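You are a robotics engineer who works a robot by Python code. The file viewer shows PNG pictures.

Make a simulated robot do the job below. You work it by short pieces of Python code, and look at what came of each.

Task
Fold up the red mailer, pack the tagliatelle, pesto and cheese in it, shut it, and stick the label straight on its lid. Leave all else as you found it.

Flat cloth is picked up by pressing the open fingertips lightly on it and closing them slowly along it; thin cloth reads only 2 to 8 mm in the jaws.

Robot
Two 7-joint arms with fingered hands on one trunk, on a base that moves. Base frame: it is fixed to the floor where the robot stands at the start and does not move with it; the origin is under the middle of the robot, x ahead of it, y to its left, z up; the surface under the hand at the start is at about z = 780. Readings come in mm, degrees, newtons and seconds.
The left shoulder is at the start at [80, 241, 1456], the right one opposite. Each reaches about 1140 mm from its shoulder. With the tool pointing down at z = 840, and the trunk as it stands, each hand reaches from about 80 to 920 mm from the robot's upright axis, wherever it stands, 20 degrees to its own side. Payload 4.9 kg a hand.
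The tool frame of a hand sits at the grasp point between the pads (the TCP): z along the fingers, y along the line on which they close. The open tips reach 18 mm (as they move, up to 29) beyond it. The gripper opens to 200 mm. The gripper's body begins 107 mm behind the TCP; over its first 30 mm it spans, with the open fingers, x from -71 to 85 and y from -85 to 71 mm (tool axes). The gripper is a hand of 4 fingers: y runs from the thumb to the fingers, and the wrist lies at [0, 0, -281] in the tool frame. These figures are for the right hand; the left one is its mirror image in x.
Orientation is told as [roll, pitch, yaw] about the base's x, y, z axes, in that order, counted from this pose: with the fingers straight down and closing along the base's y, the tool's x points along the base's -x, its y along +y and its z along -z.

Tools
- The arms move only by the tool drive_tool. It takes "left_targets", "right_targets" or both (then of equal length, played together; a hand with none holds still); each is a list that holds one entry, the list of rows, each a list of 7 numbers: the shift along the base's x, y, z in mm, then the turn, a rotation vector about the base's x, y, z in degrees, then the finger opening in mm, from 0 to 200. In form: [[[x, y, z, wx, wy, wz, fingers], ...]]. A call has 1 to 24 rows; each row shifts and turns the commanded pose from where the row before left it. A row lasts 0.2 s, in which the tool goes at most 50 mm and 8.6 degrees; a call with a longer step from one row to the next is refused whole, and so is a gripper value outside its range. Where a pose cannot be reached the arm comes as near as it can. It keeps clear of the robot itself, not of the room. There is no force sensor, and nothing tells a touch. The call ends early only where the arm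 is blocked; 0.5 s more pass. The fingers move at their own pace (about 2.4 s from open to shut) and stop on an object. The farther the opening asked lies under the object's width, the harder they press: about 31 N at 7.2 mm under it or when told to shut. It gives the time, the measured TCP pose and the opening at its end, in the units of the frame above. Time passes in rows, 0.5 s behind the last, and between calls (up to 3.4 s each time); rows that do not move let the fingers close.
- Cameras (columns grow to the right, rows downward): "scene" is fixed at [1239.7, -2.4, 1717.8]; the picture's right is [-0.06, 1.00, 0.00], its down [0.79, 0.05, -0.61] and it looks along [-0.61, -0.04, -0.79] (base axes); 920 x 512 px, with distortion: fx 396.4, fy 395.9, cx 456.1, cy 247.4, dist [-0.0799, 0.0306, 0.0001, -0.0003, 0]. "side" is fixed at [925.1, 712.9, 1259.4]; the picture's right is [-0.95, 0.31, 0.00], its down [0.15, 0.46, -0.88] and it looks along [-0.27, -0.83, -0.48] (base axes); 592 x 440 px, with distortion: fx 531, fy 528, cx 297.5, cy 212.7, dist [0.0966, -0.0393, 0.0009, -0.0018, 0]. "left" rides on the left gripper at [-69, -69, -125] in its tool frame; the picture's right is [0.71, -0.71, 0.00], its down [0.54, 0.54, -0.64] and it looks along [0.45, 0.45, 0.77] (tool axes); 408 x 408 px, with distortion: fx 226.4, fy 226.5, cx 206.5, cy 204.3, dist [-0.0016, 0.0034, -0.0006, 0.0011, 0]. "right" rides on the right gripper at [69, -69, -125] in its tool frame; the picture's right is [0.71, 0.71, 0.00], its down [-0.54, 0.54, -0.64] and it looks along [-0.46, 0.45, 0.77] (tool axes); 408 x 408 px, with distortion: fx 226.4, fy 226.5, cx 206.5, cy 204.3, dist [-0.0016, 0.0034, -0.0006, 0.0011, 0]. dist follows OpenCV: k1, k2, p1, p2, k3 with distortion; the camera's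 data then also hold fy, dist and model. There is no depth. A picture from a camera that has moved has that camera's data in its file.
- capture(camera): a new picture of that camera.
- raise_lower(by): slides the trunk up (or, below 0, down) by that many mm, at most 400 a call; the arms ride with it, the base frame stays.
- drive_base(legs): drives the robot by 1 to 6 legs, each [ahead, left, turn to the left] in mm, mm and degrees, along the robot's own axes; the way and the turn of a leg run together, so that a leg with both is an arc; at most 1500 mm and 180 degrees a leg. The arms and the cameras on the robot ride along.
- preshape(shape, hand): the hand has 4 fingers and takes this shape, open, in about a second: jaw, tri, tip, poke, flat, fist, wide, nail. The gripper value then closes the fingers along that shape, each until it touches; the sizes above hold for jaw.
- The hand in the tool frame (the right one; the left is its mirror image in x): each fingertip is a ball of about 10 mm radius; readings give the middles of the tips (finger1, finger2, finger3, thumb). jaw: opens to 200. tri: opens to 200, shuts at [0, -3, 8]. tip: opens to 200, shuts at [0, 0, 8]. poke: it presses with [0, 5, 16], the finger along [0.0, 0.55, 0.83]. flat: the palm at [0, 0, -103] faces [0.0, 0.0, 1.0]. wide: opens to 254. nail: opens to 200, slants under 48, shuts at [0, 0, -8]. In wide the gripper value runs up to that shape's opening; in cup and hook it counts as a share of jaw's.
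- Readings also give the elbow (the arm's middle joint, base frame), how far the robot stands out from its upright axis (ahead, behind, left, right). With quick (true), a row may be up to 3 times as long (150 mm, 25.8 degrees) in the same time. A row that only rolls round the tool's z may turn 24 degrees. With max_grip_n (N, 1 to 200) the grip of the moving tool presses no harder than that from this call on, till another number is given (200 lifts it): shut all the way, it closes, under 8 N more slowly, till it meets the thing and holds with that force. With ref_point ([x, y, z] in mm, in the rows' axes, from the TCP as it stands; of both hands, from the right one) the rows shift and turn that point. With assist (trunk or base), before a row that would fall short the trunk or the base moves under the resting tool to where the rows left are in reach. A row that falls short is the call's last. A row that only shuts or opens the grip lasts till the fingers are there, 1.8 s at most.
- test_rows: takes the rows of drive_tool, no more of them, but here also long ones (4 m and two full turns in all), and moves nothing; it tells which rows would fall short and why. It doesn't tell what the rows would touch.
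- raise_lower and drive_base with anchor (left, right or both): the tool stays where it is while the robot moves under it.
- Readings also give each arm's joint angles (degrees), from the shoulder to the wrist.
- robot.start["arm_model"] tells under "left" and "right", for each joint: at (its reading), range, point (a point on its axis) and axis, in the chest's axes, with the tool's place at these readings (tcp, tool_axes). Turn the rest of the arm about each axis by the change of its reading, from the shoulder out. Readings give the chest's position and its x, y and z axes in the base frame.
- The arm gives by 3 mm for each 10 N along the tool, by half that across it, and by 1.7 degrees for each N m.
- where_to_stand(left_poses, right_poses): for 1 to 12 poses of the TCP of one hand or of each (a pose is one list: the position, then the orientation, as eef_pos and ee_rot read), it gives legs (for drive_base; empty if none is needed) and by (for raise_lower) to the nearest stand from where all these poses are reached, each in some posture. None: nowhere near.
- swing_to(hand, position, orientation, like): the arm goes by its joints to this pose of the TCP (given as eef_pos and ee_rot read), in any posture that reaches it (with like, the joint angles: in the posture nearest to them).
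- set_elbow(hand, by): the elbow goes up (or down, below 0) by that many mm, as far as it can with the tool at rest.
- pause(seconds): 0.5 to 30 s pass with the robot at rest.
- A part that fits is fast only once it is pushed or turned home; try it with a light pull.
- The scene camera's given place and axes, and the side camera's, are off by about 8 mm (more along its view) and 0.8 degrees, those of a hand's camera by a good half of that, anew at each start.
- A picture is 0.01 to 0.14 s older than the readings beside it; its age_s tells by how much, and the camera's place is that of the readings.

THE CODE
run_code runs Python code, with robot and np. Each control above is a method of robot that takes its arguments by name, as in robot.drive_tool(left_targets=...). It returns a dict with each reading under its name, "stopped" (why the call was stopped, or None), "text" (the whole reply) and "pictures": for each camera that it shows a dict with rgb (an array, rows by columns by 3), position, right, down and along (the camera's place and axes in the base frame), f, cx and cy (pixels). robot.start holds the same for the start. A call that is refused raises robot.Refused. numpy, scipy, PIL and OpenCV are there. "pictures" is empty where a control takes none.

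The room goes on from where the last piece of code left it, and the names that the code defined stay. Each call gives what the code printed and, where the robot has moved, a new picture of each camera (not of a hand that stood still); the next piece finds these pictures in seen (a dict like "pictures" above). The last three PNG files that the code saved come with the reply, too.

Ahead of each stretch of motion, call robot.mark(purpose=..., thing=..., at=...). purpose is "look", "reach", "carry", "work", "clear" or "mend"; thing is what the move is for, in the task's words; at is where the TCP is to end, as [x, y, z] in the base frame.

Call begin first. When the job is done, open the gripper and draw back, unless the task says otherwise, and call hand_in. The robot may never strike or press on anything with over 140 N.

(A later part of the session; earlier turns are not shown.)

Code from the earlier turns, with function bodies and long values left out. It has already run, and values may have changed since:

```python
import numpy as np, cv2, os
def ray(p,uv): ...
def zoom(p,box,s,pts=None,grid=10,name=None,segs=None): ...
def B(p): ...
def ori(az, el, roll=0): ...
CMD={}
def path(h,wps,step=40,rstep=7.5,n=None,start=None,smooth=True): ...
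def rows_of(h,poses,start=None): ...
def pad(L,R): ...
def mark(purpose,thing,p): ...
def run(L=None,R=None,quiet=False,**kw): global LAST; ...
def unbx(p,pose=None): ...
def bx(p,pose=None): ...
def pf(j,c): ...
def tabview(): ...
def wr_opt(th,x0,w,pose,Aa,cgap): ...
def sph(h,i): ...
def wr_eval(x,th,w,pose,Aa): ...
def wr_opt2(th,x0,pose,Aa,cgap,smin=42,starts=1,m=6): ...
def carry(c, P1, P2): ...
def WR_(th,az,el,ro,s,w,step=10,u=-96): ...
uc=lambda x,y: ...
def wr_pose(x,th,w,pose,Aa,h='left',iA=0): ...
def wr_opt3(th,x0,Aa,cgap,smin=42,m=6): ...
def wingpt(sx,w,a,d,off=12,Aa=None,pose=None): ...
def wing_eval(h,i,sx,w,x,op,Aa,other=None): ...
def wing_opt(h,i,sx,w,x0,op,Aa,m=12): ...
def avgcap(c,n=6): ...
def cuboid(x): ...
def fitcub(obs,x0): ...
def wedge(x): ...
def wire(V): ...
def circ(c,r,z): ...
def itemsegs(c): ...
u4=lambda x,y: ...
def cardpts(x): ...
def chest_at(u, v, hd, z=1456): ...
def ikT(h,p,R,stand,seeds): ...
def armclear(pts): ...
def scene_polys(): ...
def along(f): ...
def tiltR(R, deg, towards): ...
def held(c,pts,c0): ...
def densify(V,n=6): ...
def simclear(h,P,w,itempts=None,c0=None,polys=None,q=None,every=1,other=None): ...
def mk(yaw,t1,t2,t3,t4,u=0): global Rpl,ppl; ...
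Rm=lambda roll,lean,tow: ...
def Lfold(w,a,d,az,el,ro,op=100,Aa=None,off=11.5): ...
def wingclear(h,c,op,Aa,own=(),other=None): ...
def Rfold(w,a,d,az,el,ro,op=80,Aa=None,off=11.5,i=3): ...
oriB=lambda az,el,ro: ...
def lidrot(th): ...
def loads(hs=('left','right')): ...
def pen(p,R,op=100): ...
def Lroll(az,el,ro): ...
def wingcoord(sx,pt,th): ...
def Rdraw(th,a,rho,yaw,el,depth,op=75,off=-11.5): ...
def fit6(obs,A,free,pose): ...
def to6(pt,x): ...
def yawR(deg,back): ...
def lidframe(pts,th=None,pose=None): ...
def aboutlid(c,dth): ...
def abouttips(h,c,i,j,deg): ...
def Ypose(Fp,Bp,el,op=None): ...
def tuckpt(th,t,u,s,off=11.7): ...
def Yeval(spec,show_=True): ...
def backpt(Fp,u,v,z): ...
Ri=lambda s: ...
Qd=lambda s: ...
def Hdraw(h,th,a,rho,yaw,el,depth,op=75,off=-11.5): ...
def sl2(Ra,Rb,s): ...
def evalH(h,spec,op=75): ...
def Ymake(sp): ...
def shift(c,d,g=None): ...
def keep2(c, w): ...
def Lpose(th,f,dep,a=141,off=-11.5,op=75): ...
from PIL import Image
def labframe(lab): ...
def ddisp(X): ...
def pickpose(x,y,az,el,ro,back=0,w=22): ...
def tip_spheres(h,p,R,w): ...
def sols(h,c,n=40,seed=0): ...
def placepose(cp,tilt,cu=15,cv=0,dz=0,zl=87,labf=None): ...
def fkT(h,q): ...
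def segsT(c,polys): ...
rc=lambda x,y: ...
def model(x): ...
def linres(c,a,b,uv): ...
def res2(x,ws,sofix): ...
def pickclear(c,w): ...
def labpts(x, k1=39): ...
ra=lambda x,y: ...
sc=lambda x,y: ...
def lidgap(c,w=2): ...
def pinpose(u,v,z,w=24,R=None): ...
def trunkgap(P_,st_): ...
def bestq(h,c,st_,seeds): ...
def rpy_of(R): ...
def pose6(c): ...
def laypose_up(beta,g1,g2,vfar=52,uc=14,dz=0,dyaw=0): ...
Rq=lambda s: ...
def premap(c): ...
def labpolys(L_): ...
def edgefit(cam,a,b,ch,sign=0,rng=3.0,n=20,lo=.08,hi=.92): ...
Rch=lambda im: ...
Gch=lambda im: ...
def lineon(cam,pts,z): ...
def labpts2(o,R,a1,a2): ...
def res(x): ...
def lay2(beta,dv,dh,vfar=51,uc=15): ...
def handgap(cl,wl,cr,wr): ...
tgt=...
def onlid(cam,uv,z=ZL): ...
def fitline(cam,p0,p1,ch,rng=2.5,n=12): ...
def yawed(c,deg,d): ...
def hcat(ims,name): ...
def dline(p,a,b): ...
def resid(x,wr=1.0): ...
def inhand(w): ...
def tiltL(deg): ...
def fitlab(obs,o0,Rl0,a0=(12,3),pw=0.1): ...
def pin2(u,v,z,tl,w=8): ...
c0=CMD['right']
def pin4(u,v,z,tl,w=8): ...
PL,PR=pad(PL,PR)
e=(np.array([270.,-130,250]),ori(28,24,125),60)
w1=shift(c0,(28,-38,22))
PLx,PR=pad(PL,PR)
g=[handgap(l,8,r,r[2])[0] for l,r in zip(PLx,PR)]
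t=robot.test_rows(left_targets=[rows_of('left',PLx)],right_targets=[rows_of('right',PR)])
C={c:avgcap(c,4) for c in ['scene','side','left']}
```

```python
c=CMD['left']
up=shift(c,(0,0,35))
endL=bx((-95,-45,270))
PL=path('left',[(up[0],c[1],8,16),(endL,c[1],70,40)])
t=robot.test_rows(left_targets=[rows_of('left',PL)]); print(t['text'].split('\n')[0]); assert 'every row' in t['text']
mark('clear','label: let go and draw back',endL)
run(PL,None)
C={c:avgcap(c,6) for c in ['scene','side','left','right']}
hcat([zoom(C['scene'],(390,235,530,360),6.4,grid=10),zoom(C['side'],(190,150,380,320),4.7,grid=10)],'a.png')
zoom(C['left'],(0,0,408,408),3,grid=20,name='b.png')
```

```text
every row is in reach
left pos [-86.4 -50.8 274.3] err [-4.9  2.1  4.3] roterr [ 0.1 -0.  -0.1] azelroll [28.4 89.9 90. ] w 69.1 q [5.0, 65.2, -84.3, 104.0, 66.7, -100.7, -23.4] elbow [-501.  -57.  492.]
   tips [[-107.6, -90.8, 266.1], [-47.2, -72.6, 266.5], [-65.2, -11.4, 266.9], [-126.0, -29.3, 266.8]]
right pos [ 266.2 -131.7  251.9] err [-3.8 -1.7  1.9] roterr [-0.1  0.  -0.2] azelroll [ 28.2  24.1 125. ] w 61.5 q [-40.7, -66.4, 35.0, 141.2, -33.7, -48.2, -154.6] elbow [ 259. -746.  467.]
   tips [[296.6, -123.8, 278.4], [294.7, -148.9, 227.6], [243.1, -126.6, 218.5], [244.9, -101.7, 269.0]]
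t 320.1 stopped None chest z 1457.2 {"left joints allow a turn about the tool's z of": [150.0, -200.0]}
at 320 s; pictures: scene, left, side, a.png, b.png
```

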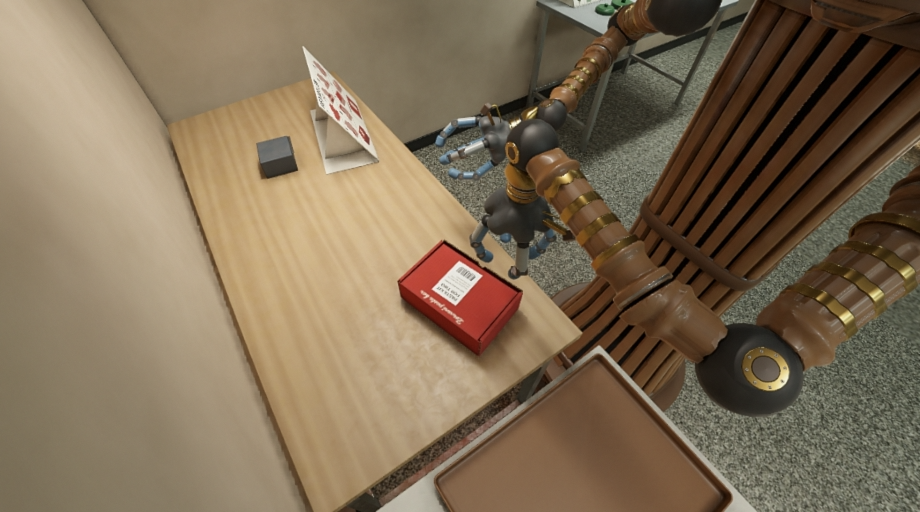

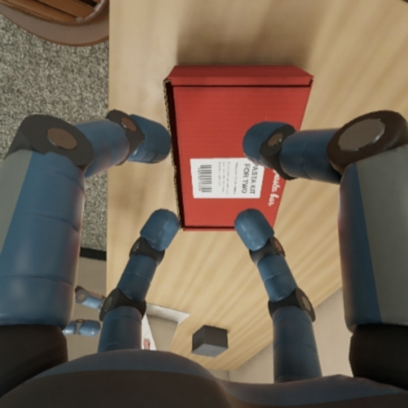

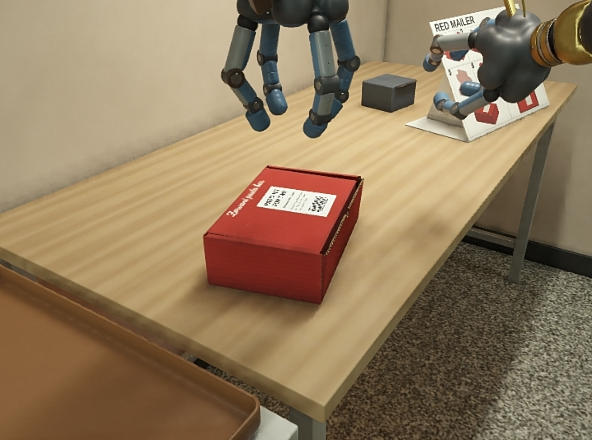

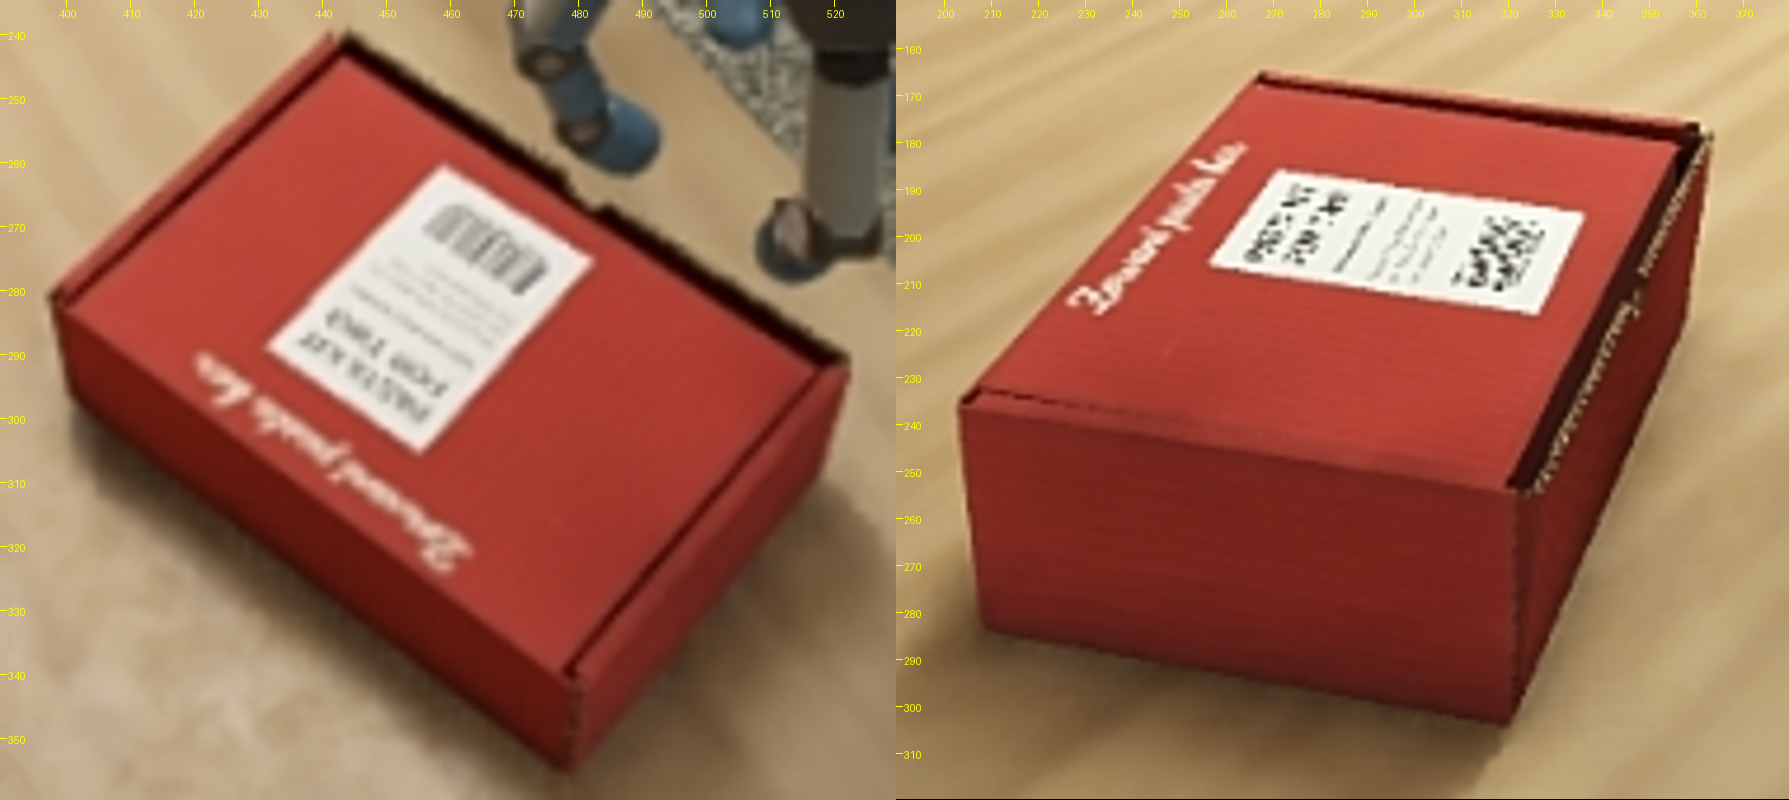

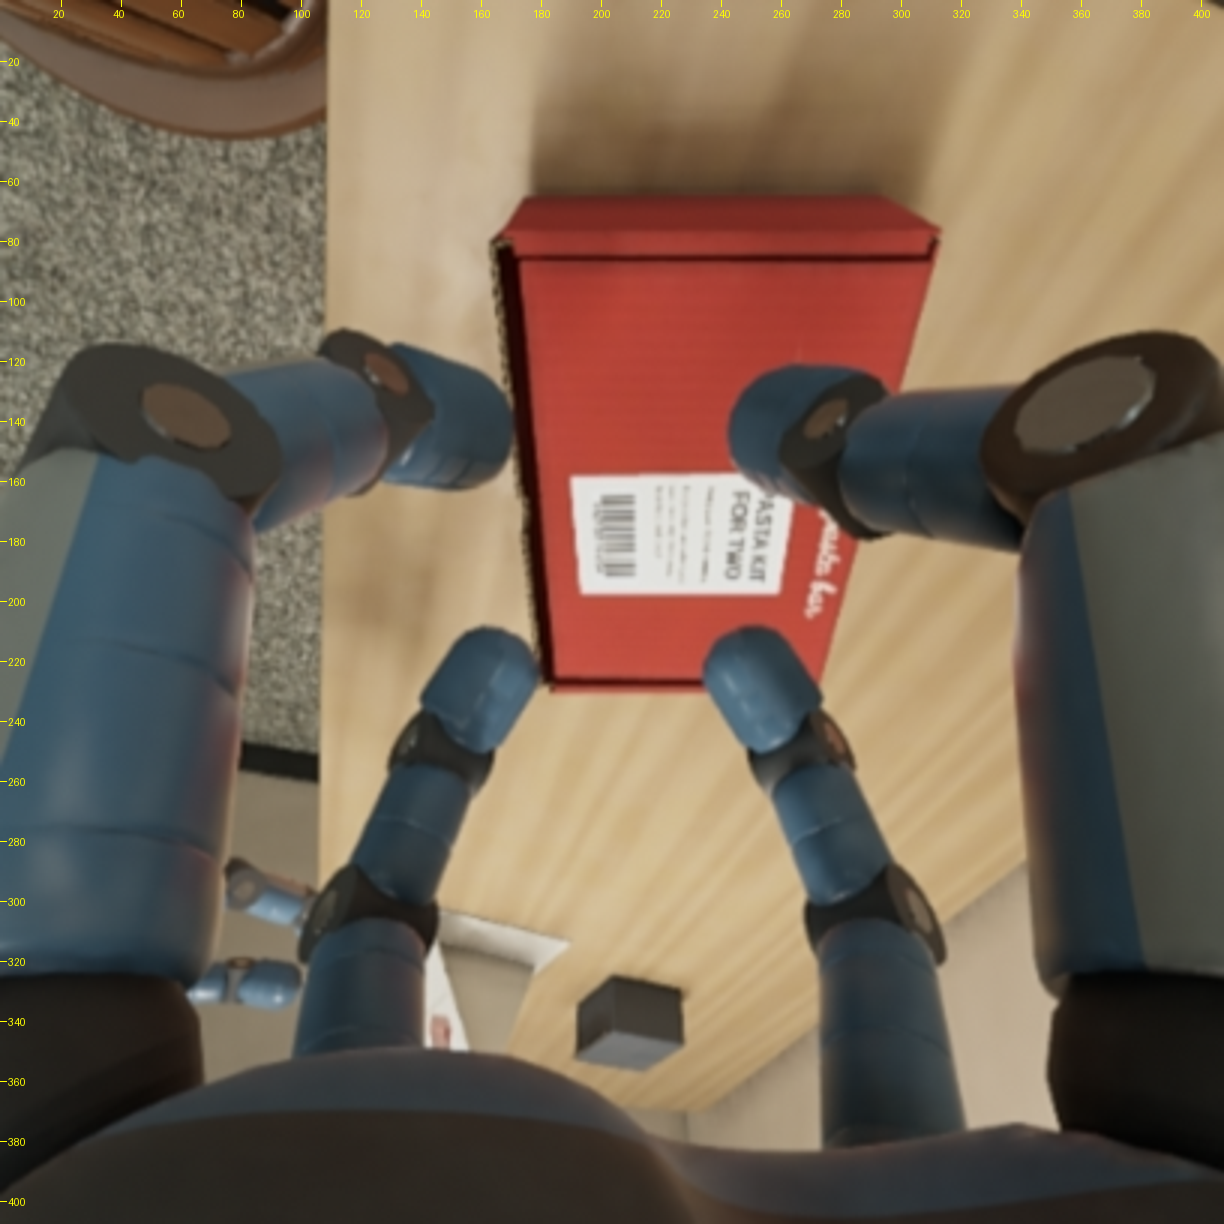

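```python
print('scene label far',fitline('scene',(433,290),(454,304.5),Gch),'left',fitline('scene',(456,304),(481.5,276.5),Gch),'right',fitline('scene',(432.5,288),(458,261.5),Gch),'near',fitline('scene',(460,261),(481,274),Gch))
print('left cam label',fitline('left',(192,158.3),(244,157.3),Gch),fitline('left',(195,197.7),(257,197.5),Gch),fitline('left',(189.8,160),(193,196),Gch))
print('left cam lid back',fitline('left',(310,84),(300,123),Gch),fitline('left',(284,183),(274,222),Gch))
def tri2(obs):
    A_=np.zeros((3,3)); b=np.zeros(3)
    for c,uv in obs:
        d=np.squeeze(ray(C[c],uv)); d/=np.linalg.norm(d); M=np.eye(3)-np.outer(d,d); A_+=M; b+=M@C[c]['position']
    return unbx(B(np.linalg.solve(A_,b))).round(1)
for n,a,b in(('far-left',(455.3,305.7),(256,205.8)),('far-right',(431,289),(271,185.5)),('near-left',(482.5,275.2),(326.3,216.5)),('near-right',(458.7,260.2),(336.5,195))): print(n,tri2([('scene',a),('side',b)]))
s0=robot.start['pictures']
im=Image.new('RGB',(920,1024)); im.paste(Image.fromarray(s0['scene']['rgb']),(0,0)); im.paste(Image.fromarray(C['scene']['rgb']),(0,512)); im.resize((1380,1536)).save('a.png')
hcat([Image.fromarray(s0['side']['rgb']).resize((888,660)),Image.fromarray(C['side']['rgb']).resize((888,660))],'b.png')
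```

```text
scene label far (np.float64(1.47), [10.8, 49.5], 0.18) left (np.float64(1.04), [-25.4, -7.7], 0.14) right (np.float64(0.92), [51.5, -6.1], 0.23) near (np.float64(1.25), [14.1, -63.6], 0.19)
left cam label (np.float64(1.15), [-28.4, -24.3], 0.18) (np.float64(-0.24), [47.5, -8.2], 0.06) (np.float64(1.74), [9.6, -65.7], 0.19)
left cam lid back (np.float64(0.36), [-103.2, 86.0], 0.17) (np.float64(-0.1), [62.4, 85.7], 0.11)
far-left [-25.3  47.   82.9]
far-right [51.9 49.2 83.2]
near-left [-23.3 -67.6  80.9]
near-right [ 54.3 -65.4  80.6]
at 320 s; pictures: a.png, b.png
```

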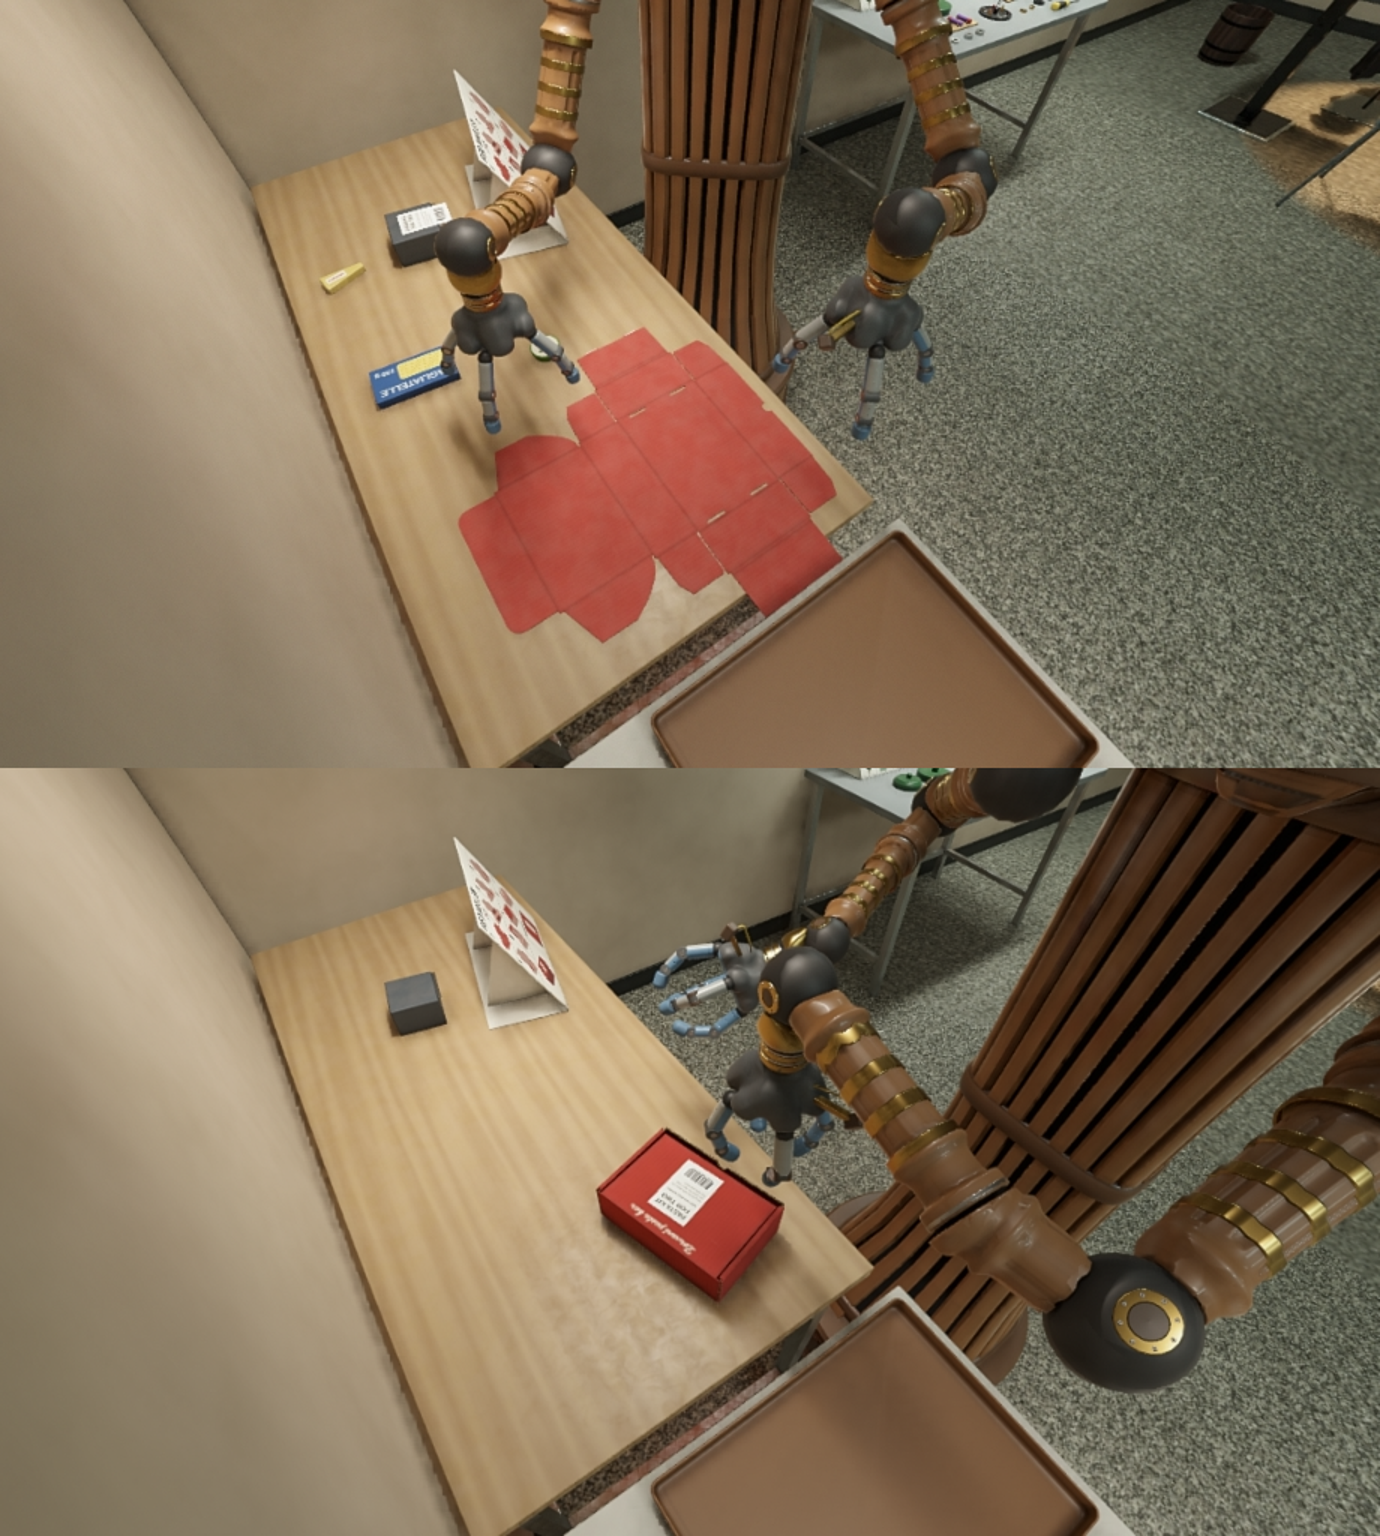

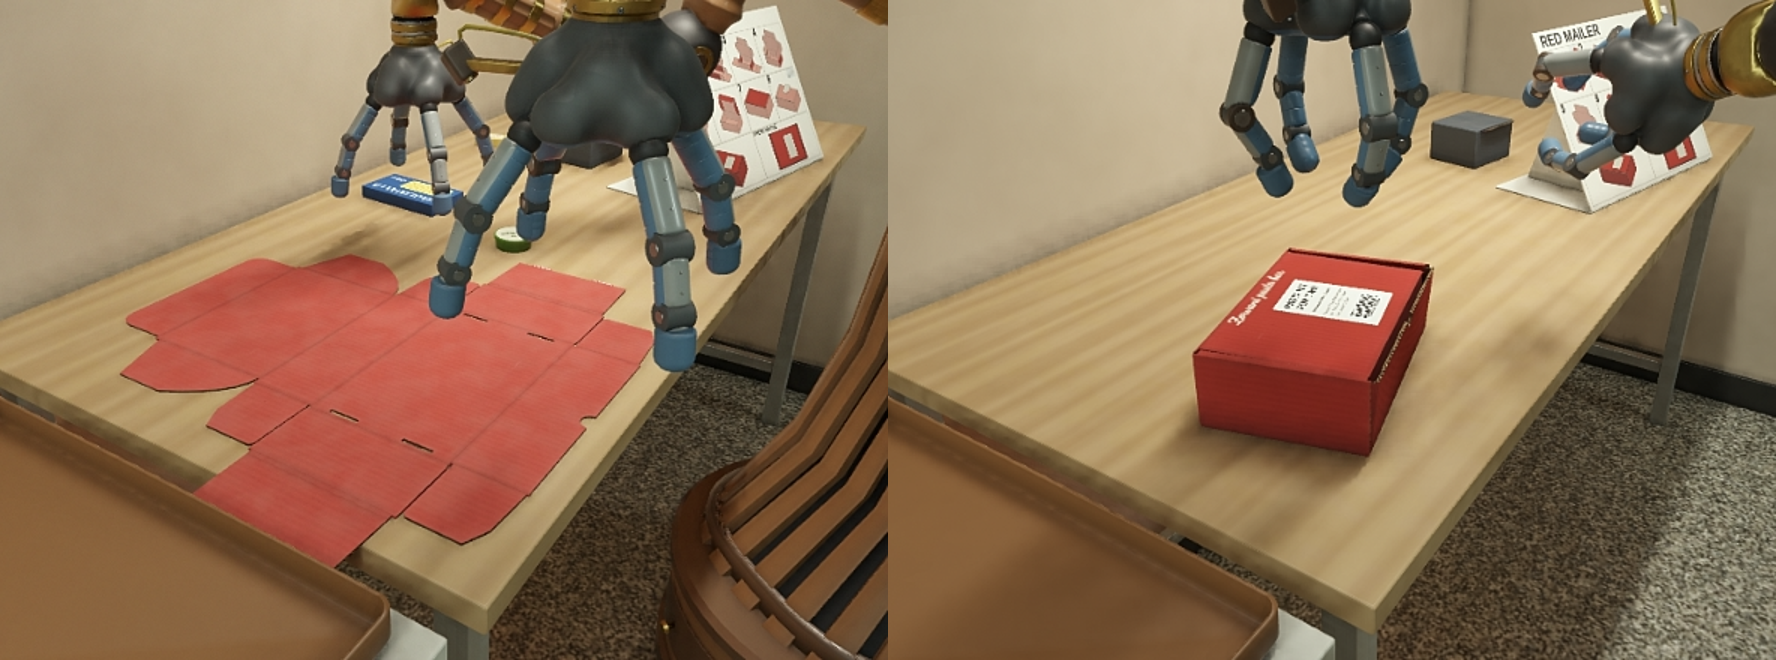

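Request:
hand_in()

```text
Handed in.
```

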